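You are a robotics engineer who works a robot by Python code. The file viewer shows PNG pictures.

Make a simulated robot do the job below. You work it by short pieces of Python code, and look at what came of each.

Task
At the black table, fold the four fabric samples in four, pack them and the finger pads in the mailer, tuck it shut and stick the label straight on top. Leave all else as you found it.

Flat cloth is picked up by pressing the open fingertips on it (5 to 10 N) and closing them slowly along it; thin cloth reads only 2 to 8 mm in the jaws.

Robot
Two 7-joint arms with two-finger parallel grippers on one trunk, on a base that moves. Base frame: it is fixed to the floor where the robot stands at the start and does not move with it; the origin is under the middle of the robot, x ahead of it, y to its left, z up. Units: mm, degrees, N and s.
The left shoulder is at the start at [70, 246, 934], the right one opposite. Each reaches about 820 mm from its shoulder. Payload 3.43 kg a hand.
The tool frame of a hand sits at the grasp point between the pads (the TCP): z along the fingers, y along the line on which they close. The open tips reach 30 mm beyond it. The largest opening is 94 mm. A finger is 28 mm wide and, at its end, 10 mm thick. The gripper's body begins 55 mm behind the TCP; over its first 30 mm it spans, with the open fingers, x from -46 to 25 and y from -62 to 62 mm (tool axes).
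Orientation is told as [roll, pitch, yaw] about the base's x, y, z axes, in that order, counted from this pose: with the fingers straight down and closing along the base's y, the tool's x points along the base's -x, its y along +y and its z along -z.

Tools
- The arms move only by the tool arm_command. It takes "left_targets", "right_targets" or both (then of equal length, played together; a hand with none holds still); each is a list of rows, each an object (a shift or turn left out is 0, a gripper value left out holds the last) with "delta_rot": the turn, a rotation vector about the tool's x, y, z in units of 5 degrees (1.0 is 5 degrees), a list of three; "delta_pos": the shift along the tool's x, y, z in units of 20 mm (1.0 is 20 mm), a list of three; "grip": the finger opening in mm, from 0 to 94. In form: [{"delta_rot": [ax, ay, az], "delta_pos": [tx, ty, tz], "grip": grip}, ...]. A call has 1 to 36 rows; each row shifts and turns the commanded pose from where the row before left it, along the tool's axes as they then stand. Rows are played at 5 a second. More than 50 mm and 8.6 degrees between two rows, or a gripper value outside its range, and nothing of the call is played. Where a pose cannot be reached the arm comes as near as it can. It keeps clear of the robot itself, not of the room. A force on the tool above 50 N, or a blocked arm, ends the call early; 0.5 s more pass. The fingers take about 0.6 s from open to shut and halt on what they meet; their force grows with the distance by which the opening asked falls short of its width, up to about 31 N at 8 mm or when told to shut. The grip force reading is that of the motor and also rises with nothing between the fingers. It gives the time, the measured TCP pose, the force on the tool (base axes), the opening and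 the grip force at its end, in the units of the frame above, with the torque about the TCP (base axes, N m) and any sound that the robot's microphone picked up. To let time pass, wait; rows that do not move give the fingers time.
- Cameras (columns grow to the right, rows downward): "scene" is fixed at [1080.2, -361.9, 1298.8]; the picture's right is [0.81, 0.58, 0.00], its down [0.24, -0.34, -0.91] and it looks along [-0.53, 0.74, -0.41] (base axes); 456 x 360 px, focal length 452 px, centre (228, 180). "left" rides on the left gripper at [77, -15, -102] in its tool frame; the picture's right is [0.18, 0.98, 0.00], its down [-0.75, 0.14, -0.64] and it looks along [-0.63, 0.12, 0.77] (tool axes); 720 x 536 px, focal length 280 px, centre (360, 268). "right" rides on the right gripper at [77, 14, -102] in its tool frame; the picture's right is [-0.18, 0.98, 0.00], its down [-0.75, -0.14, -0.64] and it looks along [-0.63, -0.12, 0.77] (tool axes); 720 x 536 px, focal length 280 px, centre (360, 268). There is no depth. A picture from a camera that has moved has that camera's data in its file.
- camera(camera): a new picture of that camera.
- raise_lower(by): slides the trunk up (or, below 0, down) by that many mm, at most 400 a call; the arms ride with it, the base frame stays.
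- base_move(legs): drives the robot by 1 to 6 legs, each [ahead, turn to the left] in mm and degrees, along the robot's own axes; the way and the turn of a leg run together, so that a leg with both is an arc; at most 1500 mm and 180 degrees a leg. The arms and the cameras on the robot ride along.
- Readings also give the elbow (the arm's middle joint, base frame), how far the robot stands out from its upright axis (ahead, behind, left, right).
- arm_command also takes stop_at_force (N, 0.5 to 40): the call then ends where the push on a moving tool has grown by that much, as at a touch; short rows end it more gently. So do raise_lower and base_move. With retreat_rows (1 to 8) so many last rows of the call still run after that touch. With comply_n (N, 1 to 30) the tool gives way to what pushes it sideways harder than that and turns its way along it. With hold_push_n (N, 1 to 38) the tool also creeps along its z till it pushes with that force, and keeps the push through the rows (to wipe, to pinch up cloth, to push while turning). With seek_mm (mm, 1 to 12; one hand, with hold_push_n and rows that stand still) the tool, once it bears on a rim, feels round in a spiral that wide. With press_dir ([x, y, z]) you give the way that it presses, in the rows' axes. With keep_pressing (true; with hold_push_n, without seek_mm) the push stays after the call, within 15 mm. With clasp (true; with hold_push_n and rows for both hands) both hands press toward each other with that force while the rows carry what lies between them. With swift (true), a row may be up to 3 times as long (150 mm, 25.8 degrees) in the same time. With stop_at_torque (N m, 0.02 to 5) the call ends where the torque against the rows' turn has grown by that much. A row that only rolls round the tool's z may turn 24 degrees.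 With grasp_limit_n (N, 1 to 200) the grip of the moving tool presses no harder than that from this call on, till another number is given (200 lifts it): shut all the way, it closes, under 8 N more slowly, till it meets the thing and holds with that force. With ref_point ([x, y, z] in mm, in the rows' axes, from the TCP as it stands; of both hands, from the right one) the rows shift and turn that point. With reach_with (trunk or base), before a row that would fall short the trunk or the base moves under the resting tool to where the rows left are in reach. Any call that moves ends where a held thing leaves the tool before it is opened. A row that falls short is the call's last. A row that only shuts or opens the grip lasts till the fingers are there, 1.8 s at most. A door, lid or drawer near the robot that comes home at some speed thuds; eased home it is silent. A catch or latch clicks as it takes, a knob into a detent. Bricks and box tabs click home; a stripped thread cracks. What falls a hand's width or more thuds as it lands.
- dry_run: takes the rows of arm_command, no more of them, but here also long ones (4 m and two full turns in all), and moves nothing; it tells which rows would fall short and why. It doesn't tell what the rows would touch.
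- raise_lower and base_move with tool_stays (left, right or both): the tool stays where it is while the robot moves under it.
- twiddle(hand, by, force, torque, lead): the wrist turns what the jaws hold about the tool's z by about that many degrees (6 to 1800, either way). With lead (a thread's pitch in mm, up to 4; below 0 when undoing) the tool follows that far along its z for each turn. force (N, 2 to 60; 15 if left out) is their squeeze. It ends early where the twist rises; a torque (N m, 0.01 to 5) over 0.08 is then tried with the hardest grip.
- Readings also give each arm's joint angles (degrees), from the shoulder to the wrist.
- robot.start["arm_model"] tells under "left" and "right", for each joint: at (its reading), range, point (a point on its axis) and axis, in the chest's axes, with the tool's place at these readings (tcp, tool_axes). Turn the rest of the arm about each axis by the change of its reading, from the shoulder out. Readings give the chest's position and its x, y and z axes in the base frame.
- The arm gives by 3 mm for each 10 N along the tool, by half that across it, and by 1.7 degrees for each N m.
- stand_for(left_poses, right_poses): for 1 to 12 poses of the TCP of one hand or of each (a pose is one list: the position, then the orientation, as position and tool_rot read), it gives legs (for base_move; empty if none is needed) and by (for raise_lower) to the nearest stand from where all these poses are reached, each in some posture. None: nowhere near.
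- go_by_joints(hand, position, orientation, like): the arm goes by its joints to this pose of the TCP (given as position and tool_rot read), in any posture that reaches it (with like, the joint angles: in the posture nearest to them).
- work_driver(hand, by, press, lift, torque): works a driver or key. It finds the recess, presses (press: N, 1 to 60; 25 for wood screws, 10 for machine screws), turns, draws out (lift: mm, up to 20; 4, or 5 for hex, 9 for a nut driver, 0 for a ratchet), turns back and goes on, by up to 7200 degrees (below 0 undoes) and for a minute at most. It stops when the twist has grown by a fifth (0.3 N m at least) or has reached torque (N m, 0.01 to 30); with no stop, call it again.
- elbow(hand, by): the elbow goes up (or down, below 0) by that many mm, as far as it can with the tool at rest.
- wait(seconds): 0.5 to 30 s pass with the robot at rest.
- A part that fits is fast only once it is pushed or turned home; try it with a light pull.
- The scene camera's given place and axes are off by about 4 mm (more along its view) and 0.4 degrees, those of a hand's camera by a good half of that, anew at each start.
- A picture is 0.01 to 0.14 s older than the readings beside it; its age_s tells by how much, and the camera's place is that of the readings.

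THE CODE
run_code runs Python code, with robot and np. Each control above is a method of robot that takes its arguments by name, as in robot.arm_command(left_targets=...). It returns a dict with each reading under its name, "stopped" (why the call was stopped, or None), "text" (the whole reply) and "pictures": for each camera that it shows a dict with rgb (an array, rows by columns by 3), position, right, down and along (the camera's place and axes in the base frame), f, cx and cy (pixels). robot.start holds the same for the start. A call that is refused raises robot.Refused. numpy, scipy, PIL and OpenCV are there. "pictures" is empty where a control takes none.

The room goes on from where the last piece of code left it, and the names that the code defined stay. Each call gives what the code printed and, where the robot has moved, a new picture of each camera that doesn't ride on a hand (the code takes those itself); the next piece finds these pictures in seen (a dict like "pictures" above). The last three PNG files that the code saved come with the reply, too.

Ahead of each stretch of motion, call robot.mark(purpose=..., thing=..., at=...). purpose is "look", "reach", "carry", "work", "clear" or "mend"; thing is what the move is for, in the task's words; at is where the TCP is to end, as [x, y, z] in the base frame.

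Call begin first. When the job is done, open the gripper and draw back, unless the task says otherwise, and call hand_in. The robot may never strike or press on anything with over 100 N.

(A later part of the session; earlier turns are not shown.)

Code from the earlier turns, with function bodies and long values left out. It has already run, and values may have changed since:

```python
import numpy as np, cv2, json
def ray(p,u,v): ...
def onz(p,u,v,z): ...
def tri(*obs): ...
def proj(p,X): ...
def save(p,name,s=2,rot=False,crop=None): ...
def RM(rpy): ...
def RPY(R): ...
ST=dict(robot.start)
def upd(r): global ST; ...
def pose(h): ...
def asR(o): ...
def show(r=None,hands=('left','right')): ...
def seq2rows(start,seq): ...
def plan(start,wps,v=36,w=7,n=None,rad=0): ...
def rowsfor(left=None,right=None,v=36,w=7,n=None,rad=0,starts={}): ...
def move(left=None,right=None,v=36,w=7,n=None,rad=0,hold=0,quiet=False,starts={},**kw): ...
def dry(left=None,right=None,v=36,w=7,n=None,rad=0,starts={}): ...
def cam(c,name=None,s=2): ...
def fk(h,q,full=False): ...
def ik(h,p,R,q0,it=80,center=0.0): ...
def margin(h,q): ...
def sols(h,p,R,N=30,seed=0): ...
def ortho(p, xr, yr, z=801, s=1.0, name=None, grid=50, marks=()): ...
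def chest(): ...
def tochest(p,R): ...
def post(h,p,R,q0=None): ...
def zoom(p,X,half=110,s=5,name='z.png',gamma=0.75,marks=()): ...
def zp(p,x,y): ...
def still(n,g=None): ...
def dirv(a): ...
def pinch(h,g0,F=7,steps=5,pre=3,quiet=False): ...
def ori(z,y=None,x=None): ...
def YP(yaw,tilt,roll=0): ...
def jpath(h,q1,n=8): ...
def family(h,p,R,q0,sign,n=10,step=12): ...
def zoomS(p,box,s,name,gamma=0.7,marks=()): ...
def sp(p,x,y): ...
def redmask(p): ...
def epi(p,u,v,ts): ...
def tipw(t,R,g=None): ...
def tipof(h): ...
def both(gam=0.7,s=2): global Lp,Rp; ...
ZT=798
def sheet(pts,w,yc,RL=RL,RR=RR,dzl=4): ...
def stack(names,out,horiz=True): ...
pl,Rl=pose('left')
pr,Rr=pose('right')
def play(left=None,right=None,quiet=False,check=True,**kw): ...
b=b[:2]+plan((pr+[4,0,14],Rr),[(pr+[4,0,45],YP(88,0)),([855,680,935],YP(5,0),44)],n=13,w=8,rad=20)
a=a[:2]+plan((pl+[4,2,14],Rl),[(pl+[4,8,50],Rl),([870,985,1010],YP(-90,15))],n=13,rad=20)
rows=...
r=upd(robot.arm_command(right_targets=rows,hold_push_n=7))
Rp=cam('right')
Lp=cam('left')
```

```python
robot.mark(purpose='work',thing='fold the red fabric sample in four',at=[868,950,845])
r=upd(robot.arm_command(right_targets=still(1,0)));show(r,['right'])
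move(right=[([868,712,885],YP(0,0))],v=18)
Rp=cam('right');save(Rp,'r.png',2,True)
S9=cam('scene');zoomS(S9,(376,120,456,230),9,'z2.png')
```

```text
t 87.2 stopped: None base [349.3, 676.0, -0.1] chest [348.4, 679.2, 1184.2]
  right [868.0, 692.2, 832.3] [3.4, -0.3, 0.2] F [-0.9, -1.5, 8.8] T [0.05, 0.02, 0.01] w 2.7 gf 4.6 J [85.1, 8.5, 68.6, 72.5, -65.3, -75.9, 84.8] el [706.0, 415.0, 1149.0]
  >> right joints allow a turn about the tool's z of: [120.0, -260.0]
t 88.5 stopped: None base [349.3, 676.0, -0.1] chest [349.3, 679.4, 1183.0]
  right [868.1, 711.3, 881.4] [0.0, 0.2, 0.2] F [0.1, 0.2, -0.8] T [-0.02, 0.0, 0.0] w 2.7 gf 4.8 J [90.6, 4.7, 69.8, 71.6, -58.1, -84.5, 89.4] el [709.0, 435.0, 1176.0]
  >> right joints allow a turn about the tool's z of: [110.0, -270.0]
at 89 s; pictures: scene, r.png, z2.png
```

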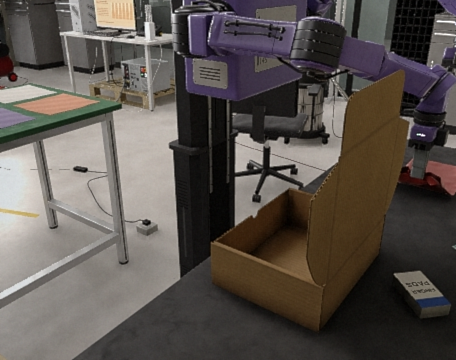

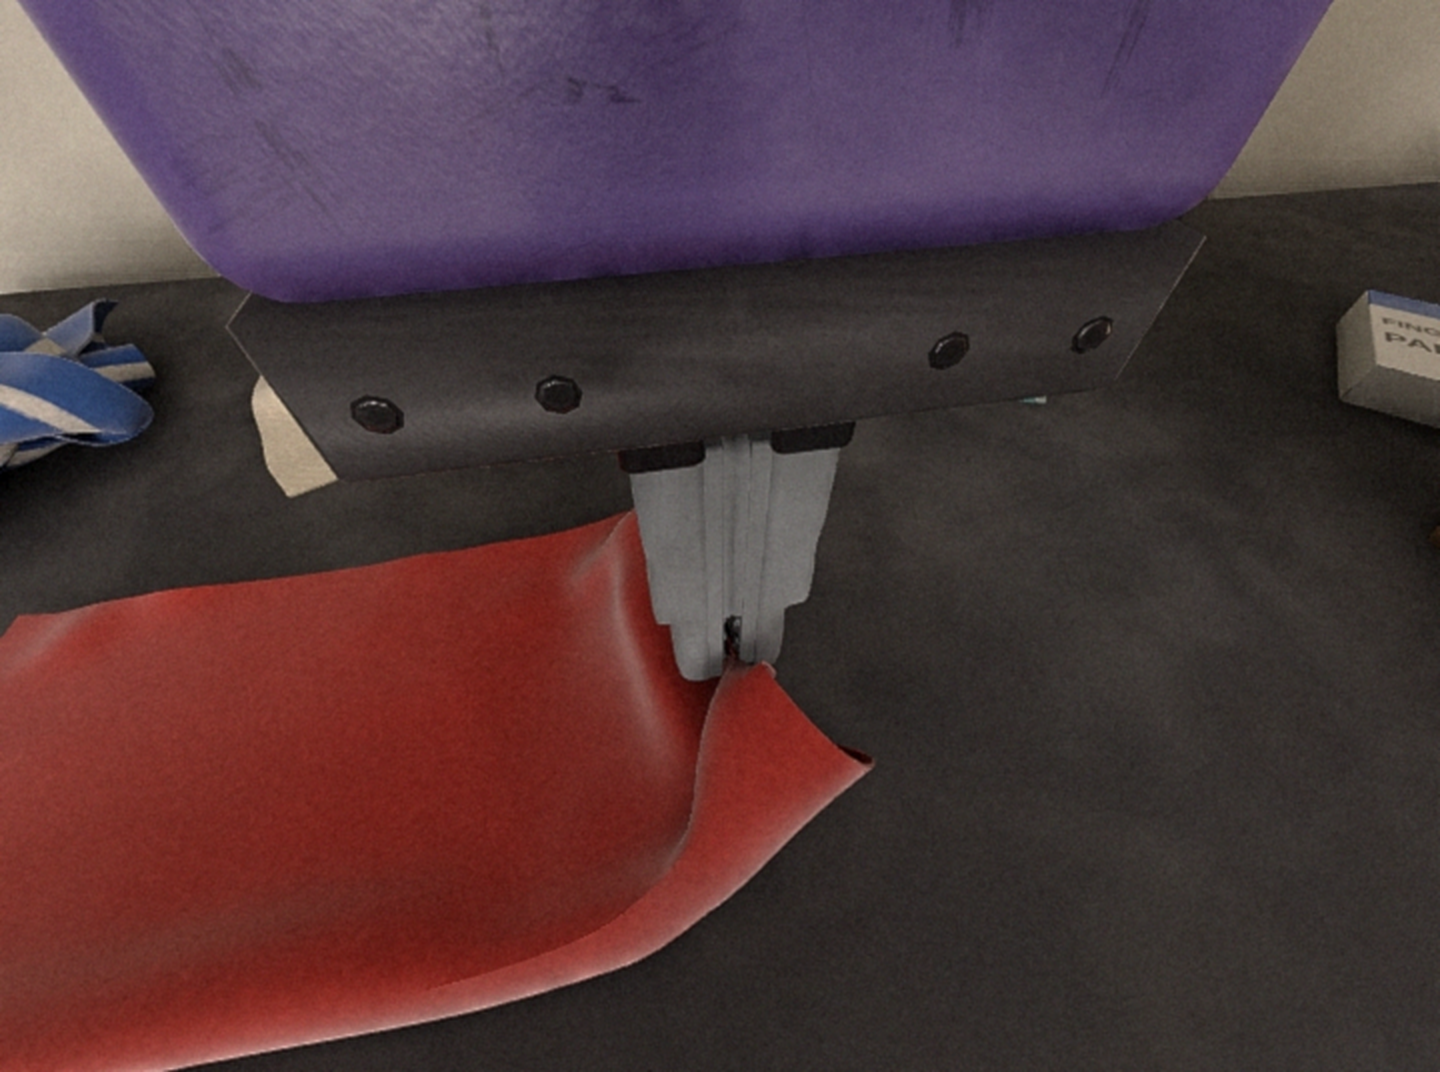

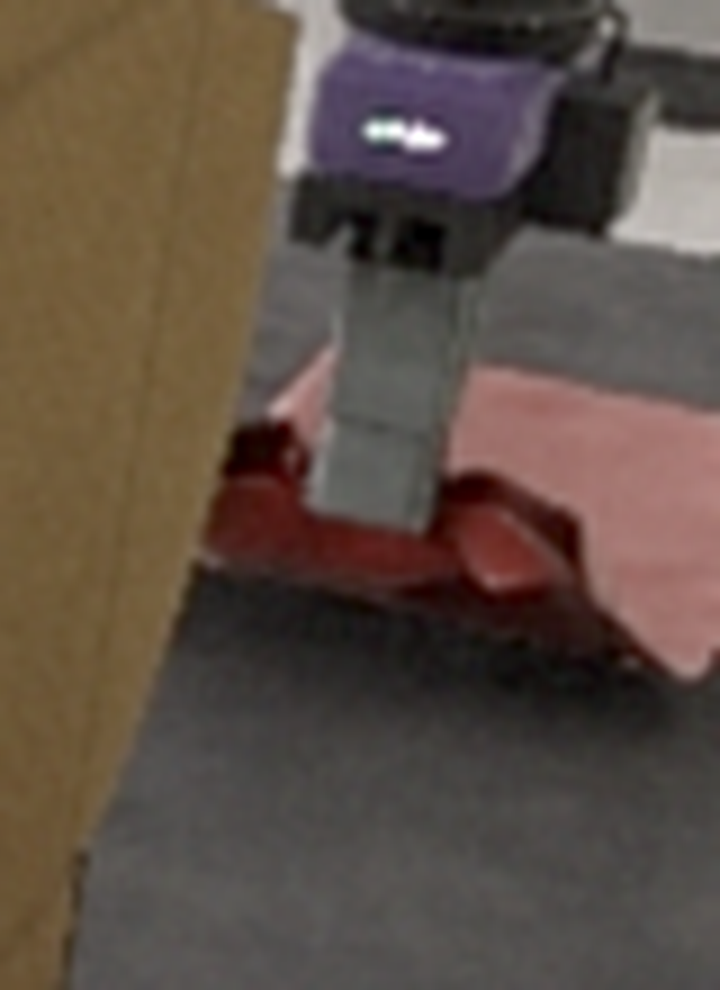

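```python
rw=[tipw([869,770,ZT+100],YP(0,0)),tipw([870,850,ZT+108],YP(0,0)),tipw([872,925,ZT+62],YP(0,0))]
lw=[([850,1110,1020],YP(-60,10),40),([850,1135,1010],YP(-45,10),40)]
dry(left=lw,right=rw,v=20,rad=25)
move(left=lw,right=rw,v=20,rad=25)
both()
```

```text
right hand would fall short: row 9, 10, 11, 12, 13 (row 9: joint 2 at its end (1 is at the shoulder); short by 18.0 mm and 0.0 degrees; no clear posture reaches the last pose from here; with reach_with the robot looks for a place from which the rows are in reach)
t 91.0 stopped: None base [349.3, 676.0, -0.1] chest [349.6, 679.3, 1187.7]
  left [851.8, 1099.5, 1018.5] [0.2, -10.3, -62.1] F [0.9, -0.3, 0.3] T [0.03, 0.1, 0.0] w 39.8 gf 0.1 J [142.4, 5.1, -29.9, 96.1, 47.9, -61.3, -92.7] el [616.0, 964.0, 1400.0]
  right [870.3, 841.0, 932.5] [0.1, 0.1, -0.4] F [0.1, 0.0, -0.2] T [0.0, 0.02, 0.01] w 2.7 gf 5.3 J [83.5, -23.1, 86.0, 35.5, -60.7, -101.5, 90.5] el [672.0, 572.0, 1157.0]
  >> right hand out of reach, approached as far as the arm can: row 9 (row 9: joint 2 at its end (1 is at the shoulder); short by 18.0 mm and 0.0 degrees)
  >> left joints allow a turn about the tool's z of: [150.0, -270.0]
  >> right joints allow a turn about the tool's z of: [80.0, -90.0]
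at 91 s; pictures: scene, l.png, r.png
```

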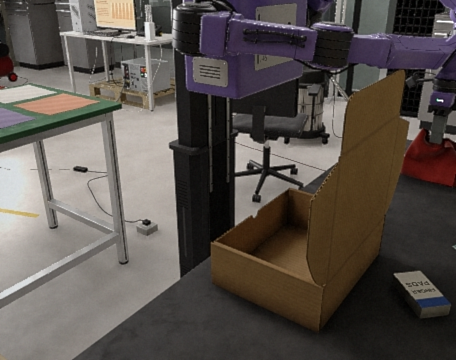

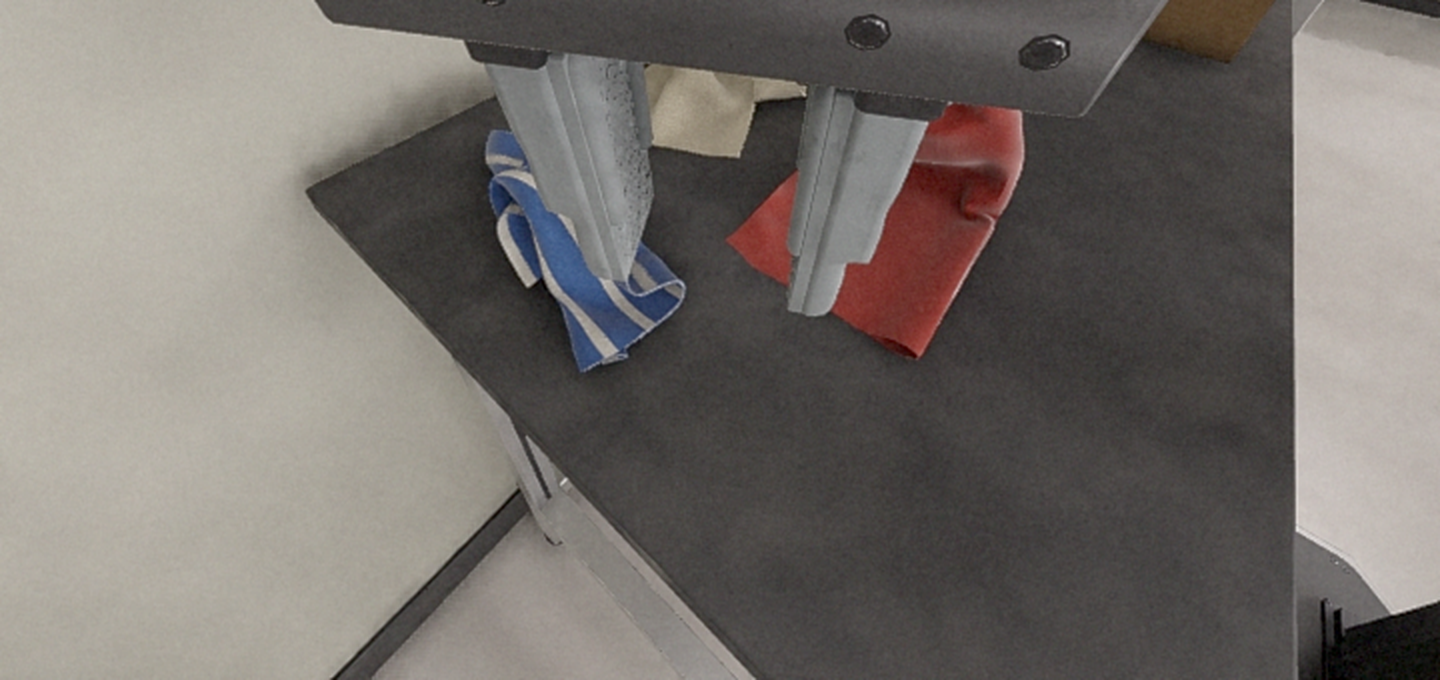

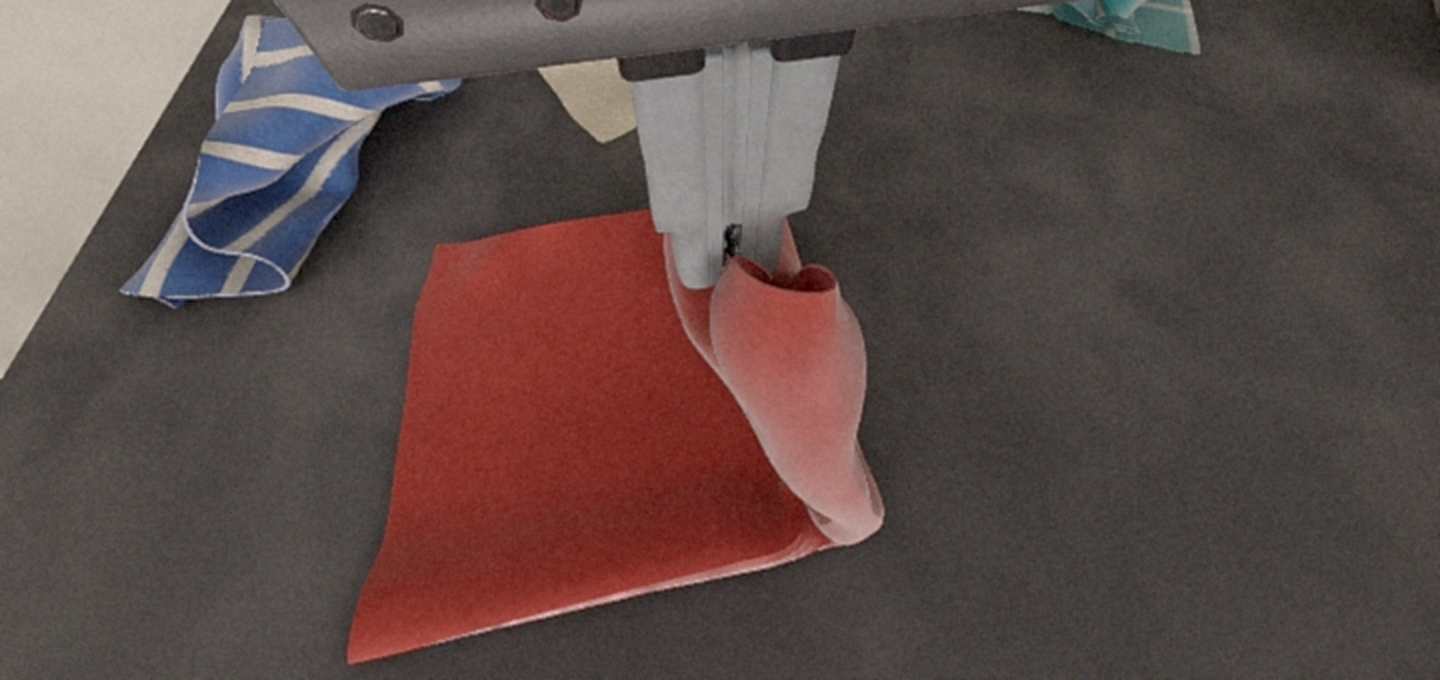

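```python
rw=[tipw([862,740,ZT+85],YP(0,0)),tipw([850,650,ZT+45],YP(0,0)),tipw([835,595,ZT+25],YP(0,0))]
rw2=[tipw([843,660,ZT+95],YP(0,0)),tipw([852,740,ZT+105],YP(0,0)),tipw([862,810,ZT+62],YP(0,0)),tipw([866,845,ZT+18],YP(0,0))]
dry(right=rw+rw2,v=25,rad=25)
print(post('right',rw[-1][0],rw[-1][1],ST['right_joint angles']))
```

```text
right hand would fall short: row 24 (row 24: joint 2 at its end (1 is at the shoulder); short by 21.0 mm and 0.0 degrees; the last pose is in reach with the trunk moved by -100.0 mm; with reach_with the robot looks for a place from which the rows are in reach)
(array([ 92.5,  26. ,  63.6,  94. , -68. , -76.2,  88.5]), 0.0, 49, array([ 689.8,  328.1, 1186.3]))
at 91 s; pictures: scene
```

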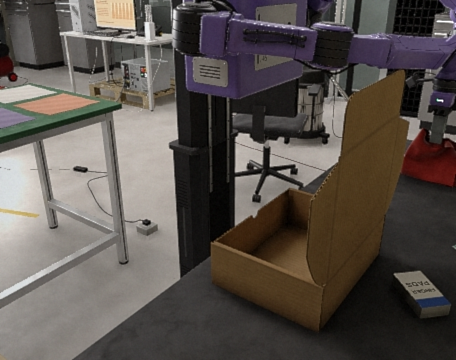

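```python
rw=[tipw([850,740,ZT+85],YP(0,0)),tipw([815,650,ZT+45],YP(3,0)),tipw([785,585,ZT+25],YP(8,0))]
rw2=[tipw([797,650,ZT+95],YP(-10,0)),tipw([815,730,ZT+105],YP(-10,0)),tipw([830,800,ZT+62],YP(-10,0)),tipw([840,835,ZT+18],YP(-10,0))]
rw=[tipw([850,740,ZT+85],YP(0,0)),tipw([815,650,ZT+45],YP(-4,0)),tipw([785,585,ZT+25],YP(-10,0))]
r=dry(right=rw+rw2,v=25,rad=25)
assert 'every row' in r['text']
robot.mark(purpose='mend',thing='draw the red fabric sample into reach',at=list(map(float,rw[-1][0])))
move(right=rw,v=22,rad=25)
both()
ortho(Lp,(700,1000),(520,1020),802,1.6,'o1.png');ortho(Rp,(700,1000),(520,1020),802,1.6,'o2.png');stack(['o1.png','o2.png'],'o.png')
```

```text
every row is in reach
t 94.5 stopped: None base [349.3, 676.0, -0.1] chest [349.6, 679.3, 1184.8]
  right [785.4, 584.7, 853.6] [-0.1, -0.1, -9.9] F [0.1, 0.3, 0.0] T [-0.04, 0.02, 0.01] w 2.7 gf 5.0 J [84.1, 35.0, 73.4, 106.7, -75.9, -86.1, 108.8] el [669.0, 289.0, 1150.0]
  >> right joints allow a turn about the tool's z of: [130.0, -280.0]
at 95 s; pictures: scene, l.png, r.png, o.png
```

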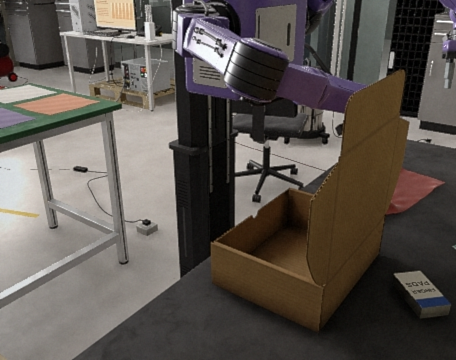

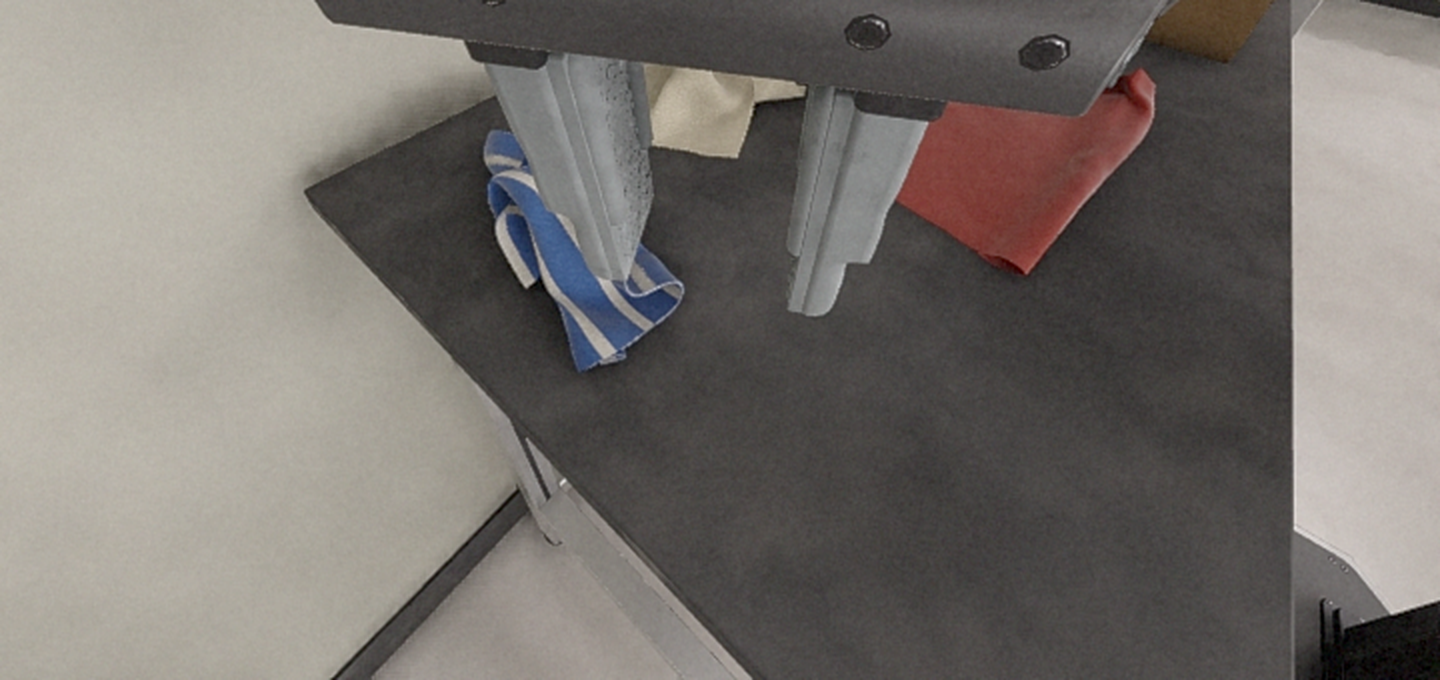

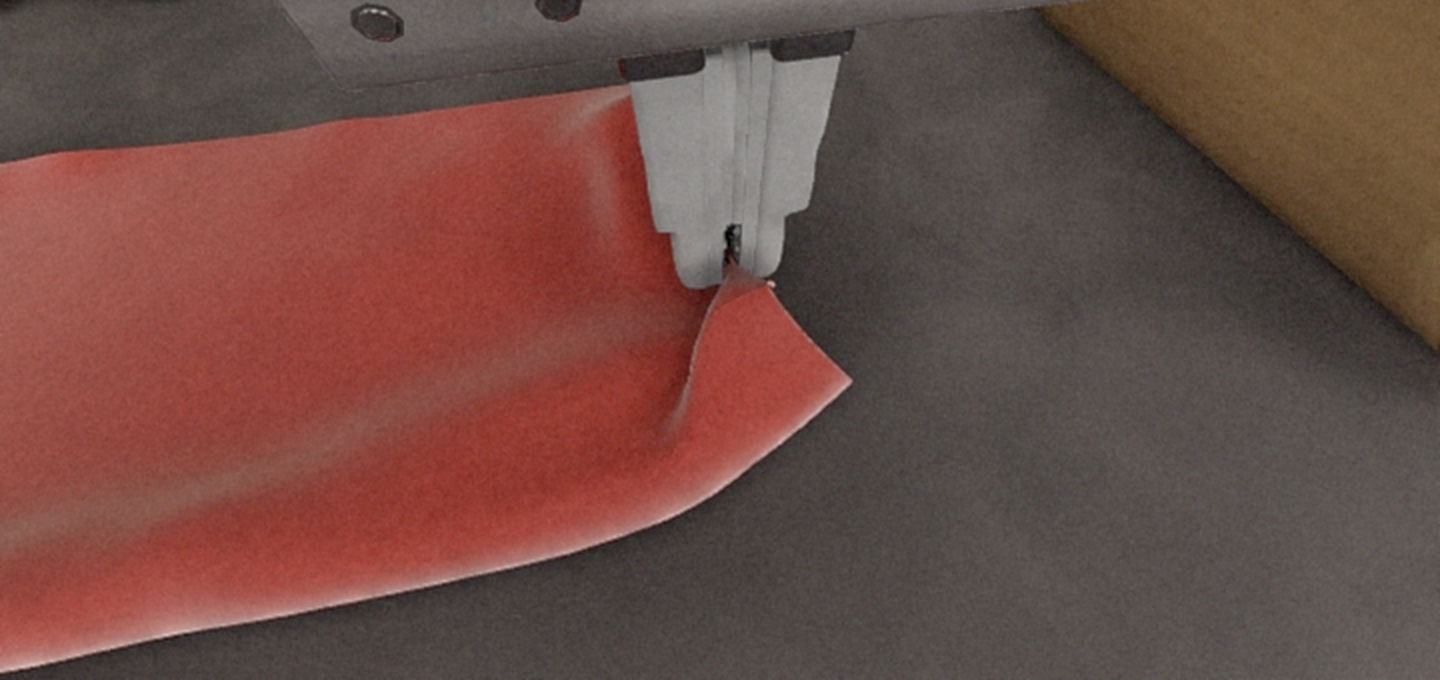

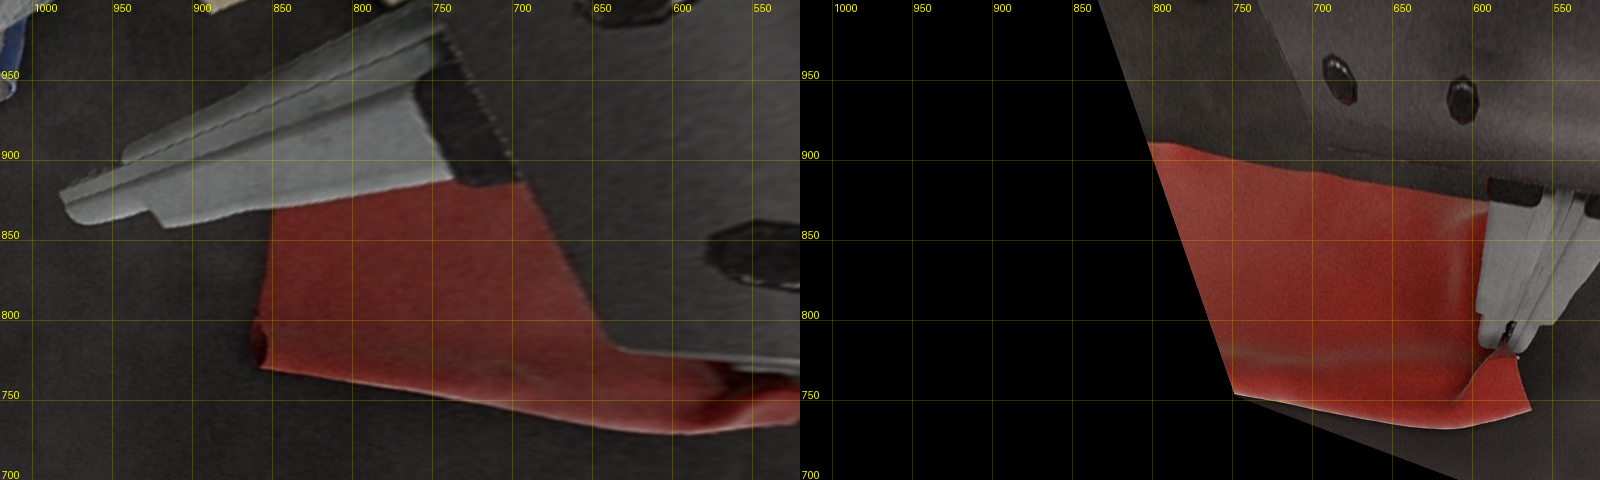

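```python
def go(left=None,right=None,**kw):
    k2={k:kw[k] for k in('v','w','n','rad') if k in kw}
    a=rowsfor(left,right,**k2)
    if len(next(iter(a.values())))>36: k2['n']=36;a=rowsfor(left,right,**k2)
    t=robot.dry_run(**a)['text']
    if 'every row is in reach' not in t: print(t);raise Exception('dry')
    return move(left,right,**kw)
Ry=YP(-9.5,0)
rw=[tipw([794,635,ZT+85],Ry),tipw([808,710,ZT+105],Ry),tipw([822,780,ZT+75],Ry),tipw([830,815,ZT+42],Ry)]
robot.mark(purpose='work',thing='fold the red fabric sample in four',at=[833,824,846])
go(right=rw,v=20,rad=25)
both()
ortho(Lp,(700,1000),(620,920),802,2.4,'o1.png');ortho(Rp,(700,1000),(620,920),802,2.4,'o2.png');stack(['o1.png','o2.png'],'o.png')
```

```text
t 98.1 stopped: None base [349.3, 676.0, -0.1] chest [349.5, 679.3, 1184.6]
  right [830.1, 815.3, 869.3] [-0.2, 0.0, -9.5] F [-0.2, 0.1, 0.4] T [-0.01, -0.03, 0.02] w 2.7 gf 5.5 J [81.5, -12.1, 77.6, 57.2, -64.1, -91.7, 106.9] el [692.0, 520.0, 1138.0]
  >> right joints allow a turn about the tool's z of: [70.0, -280.0]
at 98 s; pictures: scene, l.png, r.png, o.png
```

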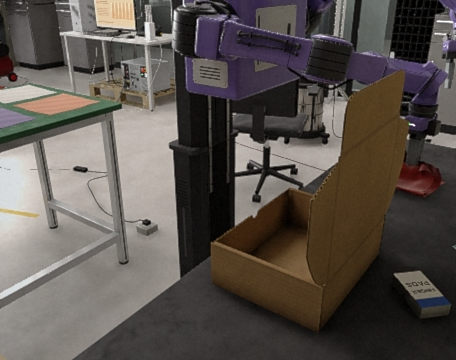

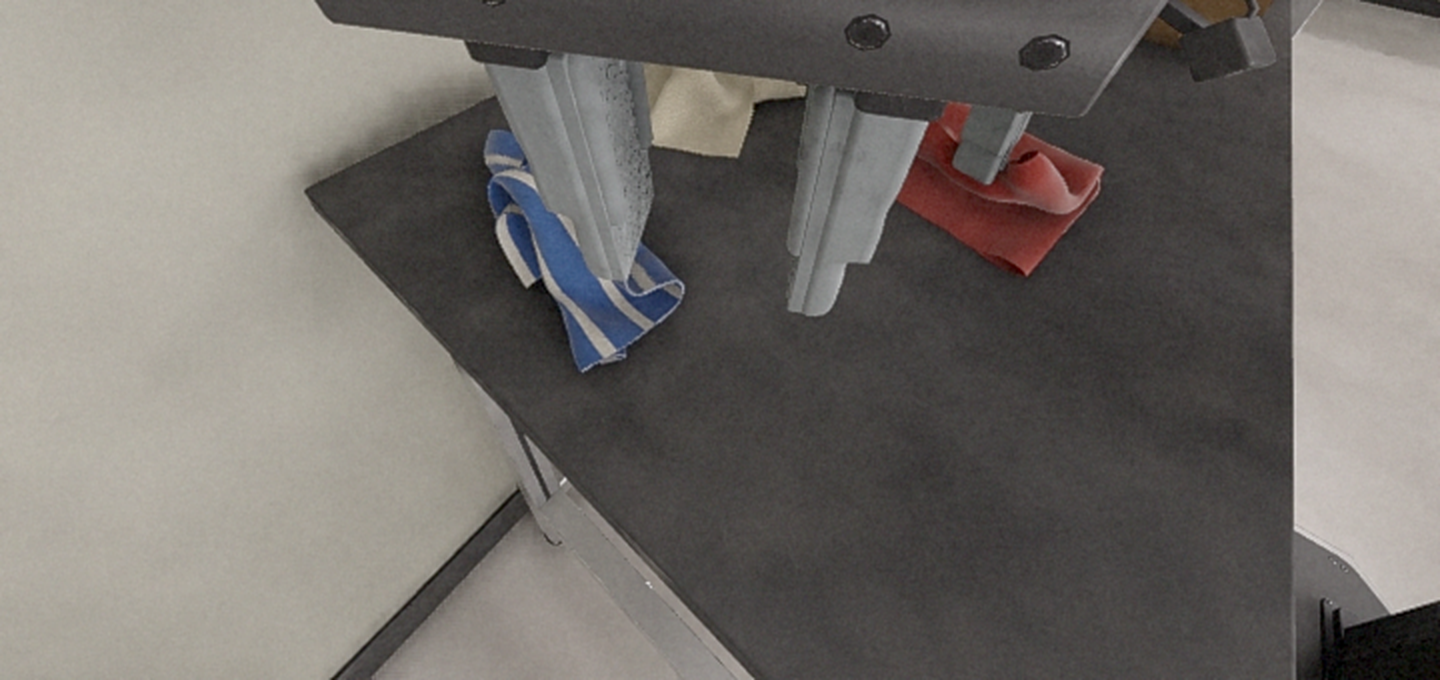

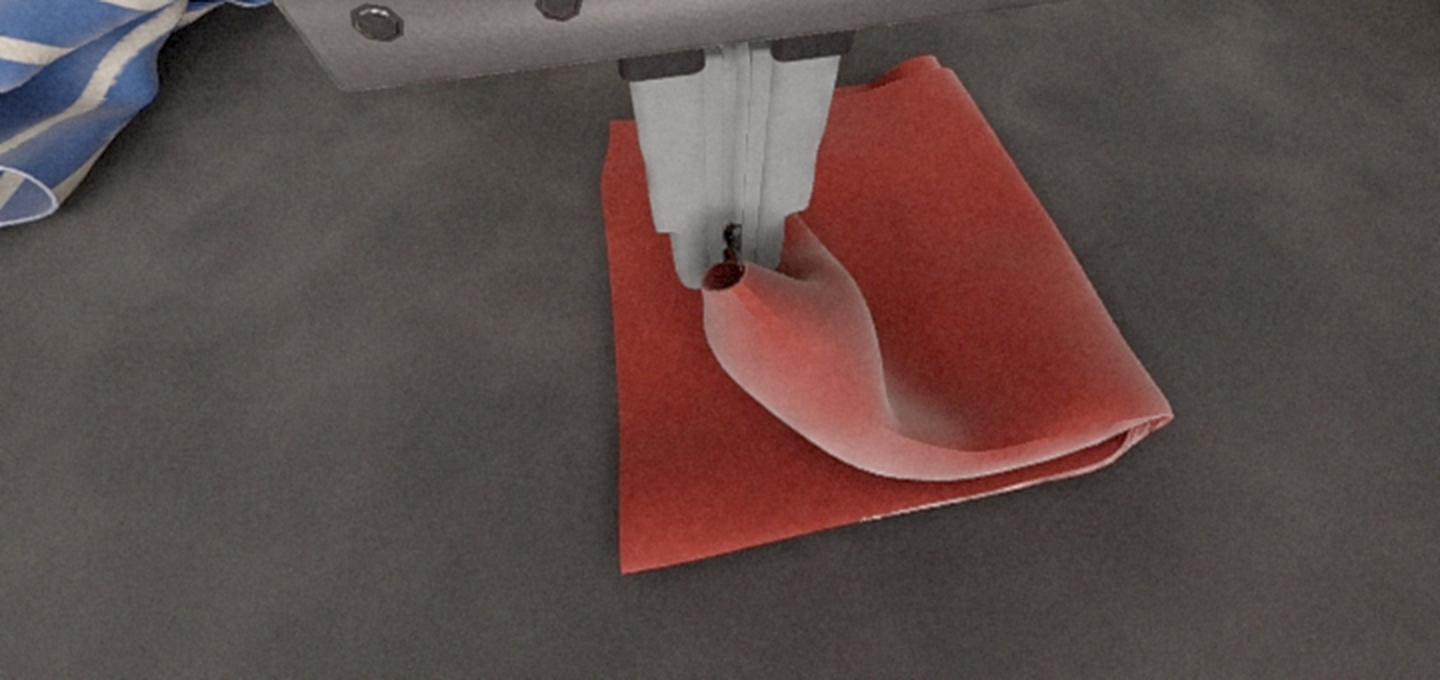

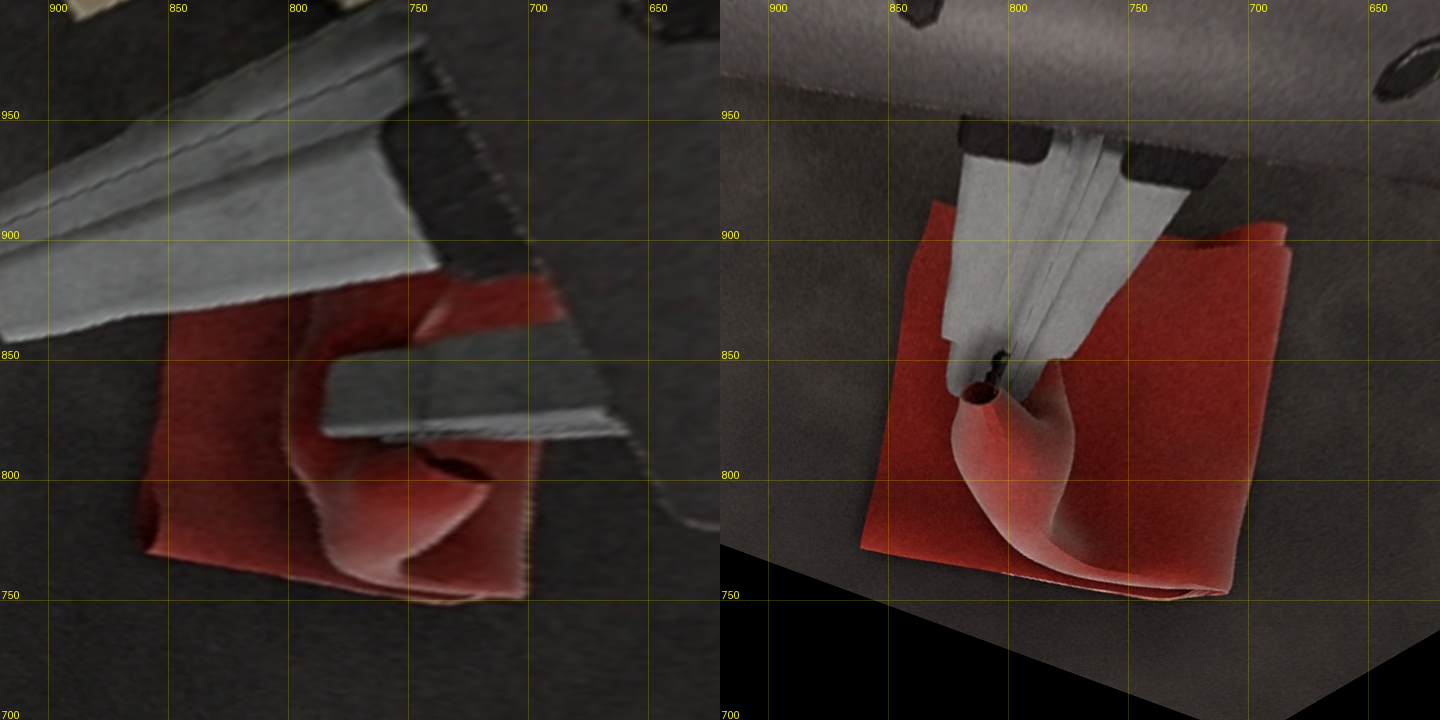

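```python
go(right=[tipw([833,825,ZT+22],Ry)],v=14,quiet=True)
robot.mark(purpose='clear',thing='red fabric sample',at=[815,720,930])
pr,Rr=pose('right');u=Rr[:,1]
b=[(pr+u*2,Rr,22),(pr+u*10+[0,0,10],Rr,26),(pr+u*16+[0,0,26],Rr,26)]
b+=plan(b[-1][:2],[(pr+u*14+[0,0,65],Rr),([815,720,925],Ry,44)],v=22,rad=20)
play(right=b)
both()
ortho(Lp,(700,1000),(620,920),802,2.4,'o1.png');ortho(Rp,(700,1000),(620,920),805,2.4,'o2.png');stack(['o1.png','o2.png'],'o.png')
```

```text
t 102.2 stopped: None base [349.3, 676.0, -0.1] chest [349.5, 679.5, 1183.7]
  right [814.6, 719.6, 924.5] [0.2, -0.4, -9.5] F [0.2, 0.2, 0.1] T [-0.03, 0.03, 0.01] w 43.5 gf 0.1 J [90.3, 10.6, 78.7, 87.5, -61.5, -93.9, 114.3] el [708.0, 407.1, 1179.0]
  >> right joints allow a turn about the tool's z of: [100.0, -300.0]
at 102 s; pictures: scene, l.png, r.png, o.png
```

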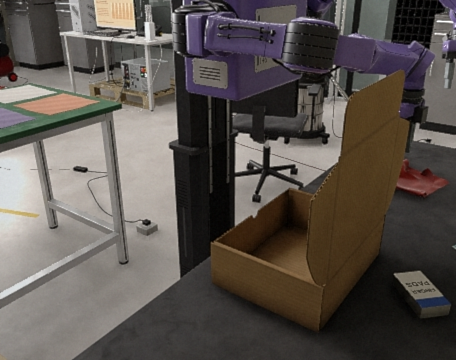

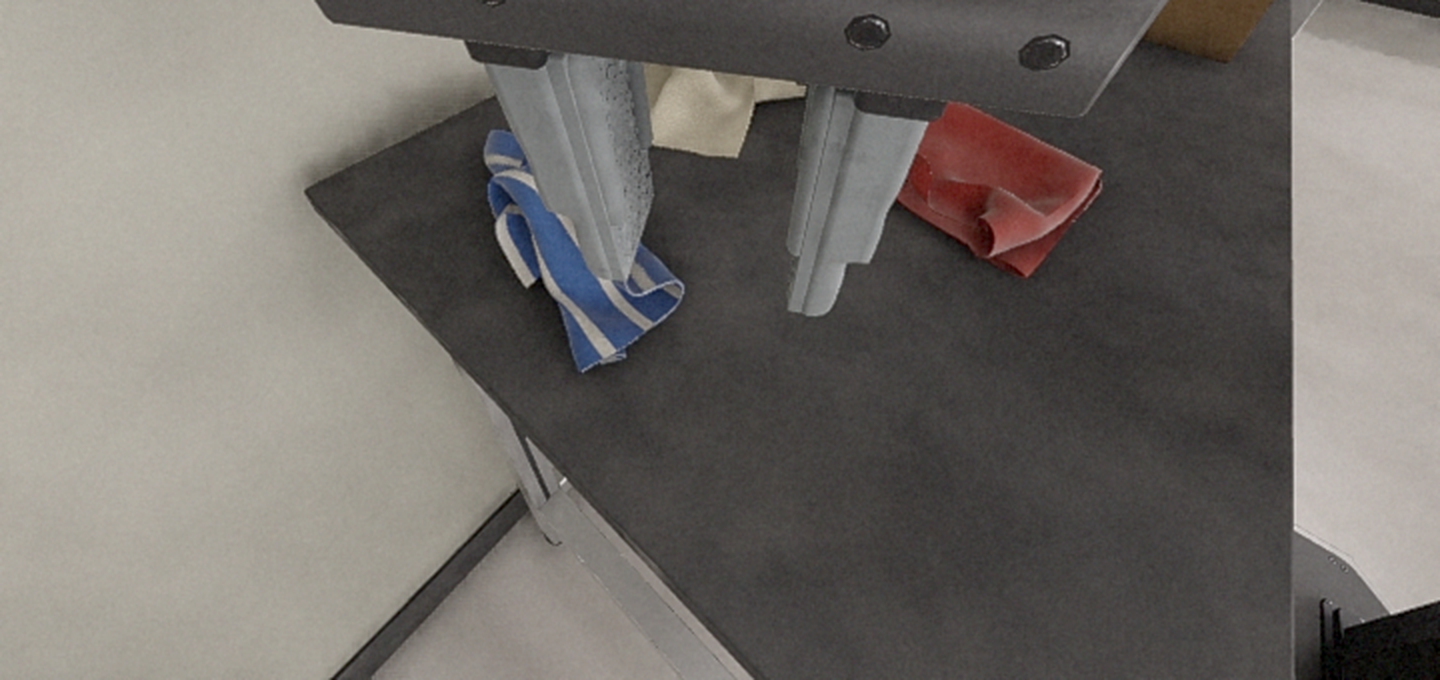

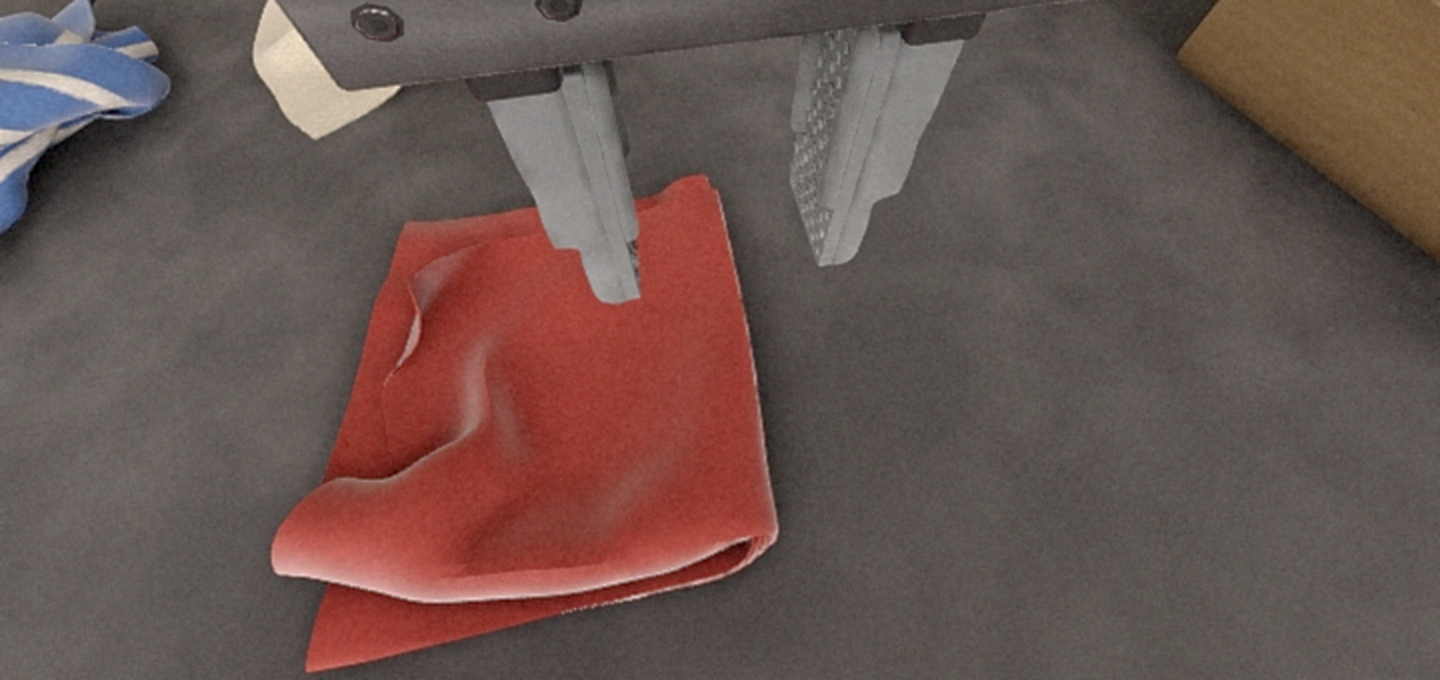

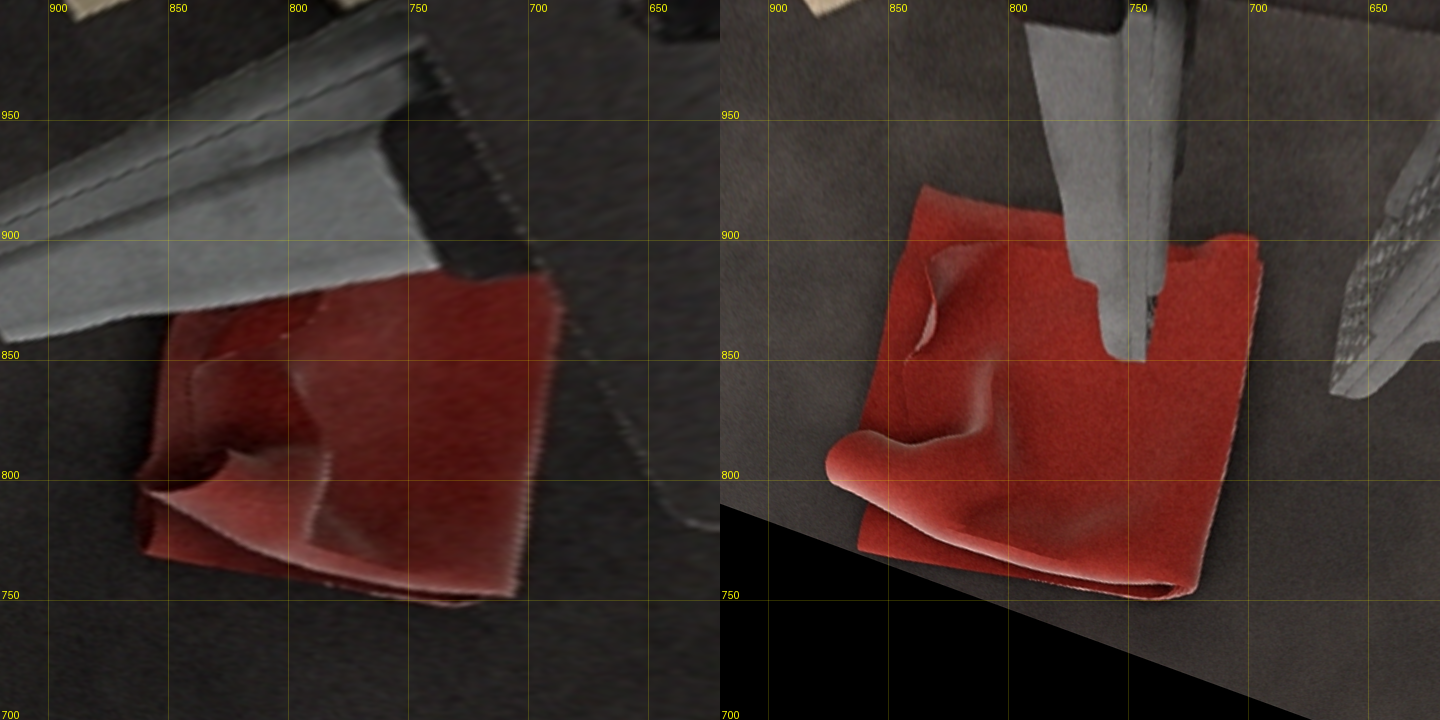

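```python
Rp=cam('right');Lp=cam('left');S9=cam('scene')
zoom(Rp,[830,800,805],150,5,'z1.png',0.7);zoom(Lp,[830,800,805],70,9,'z2.png',0.7);zoomS(S9,(386,150,456,205),14,'z3.png')
```

```text
at 102 s; pictures: z1.png, z2.png, z3.png
```

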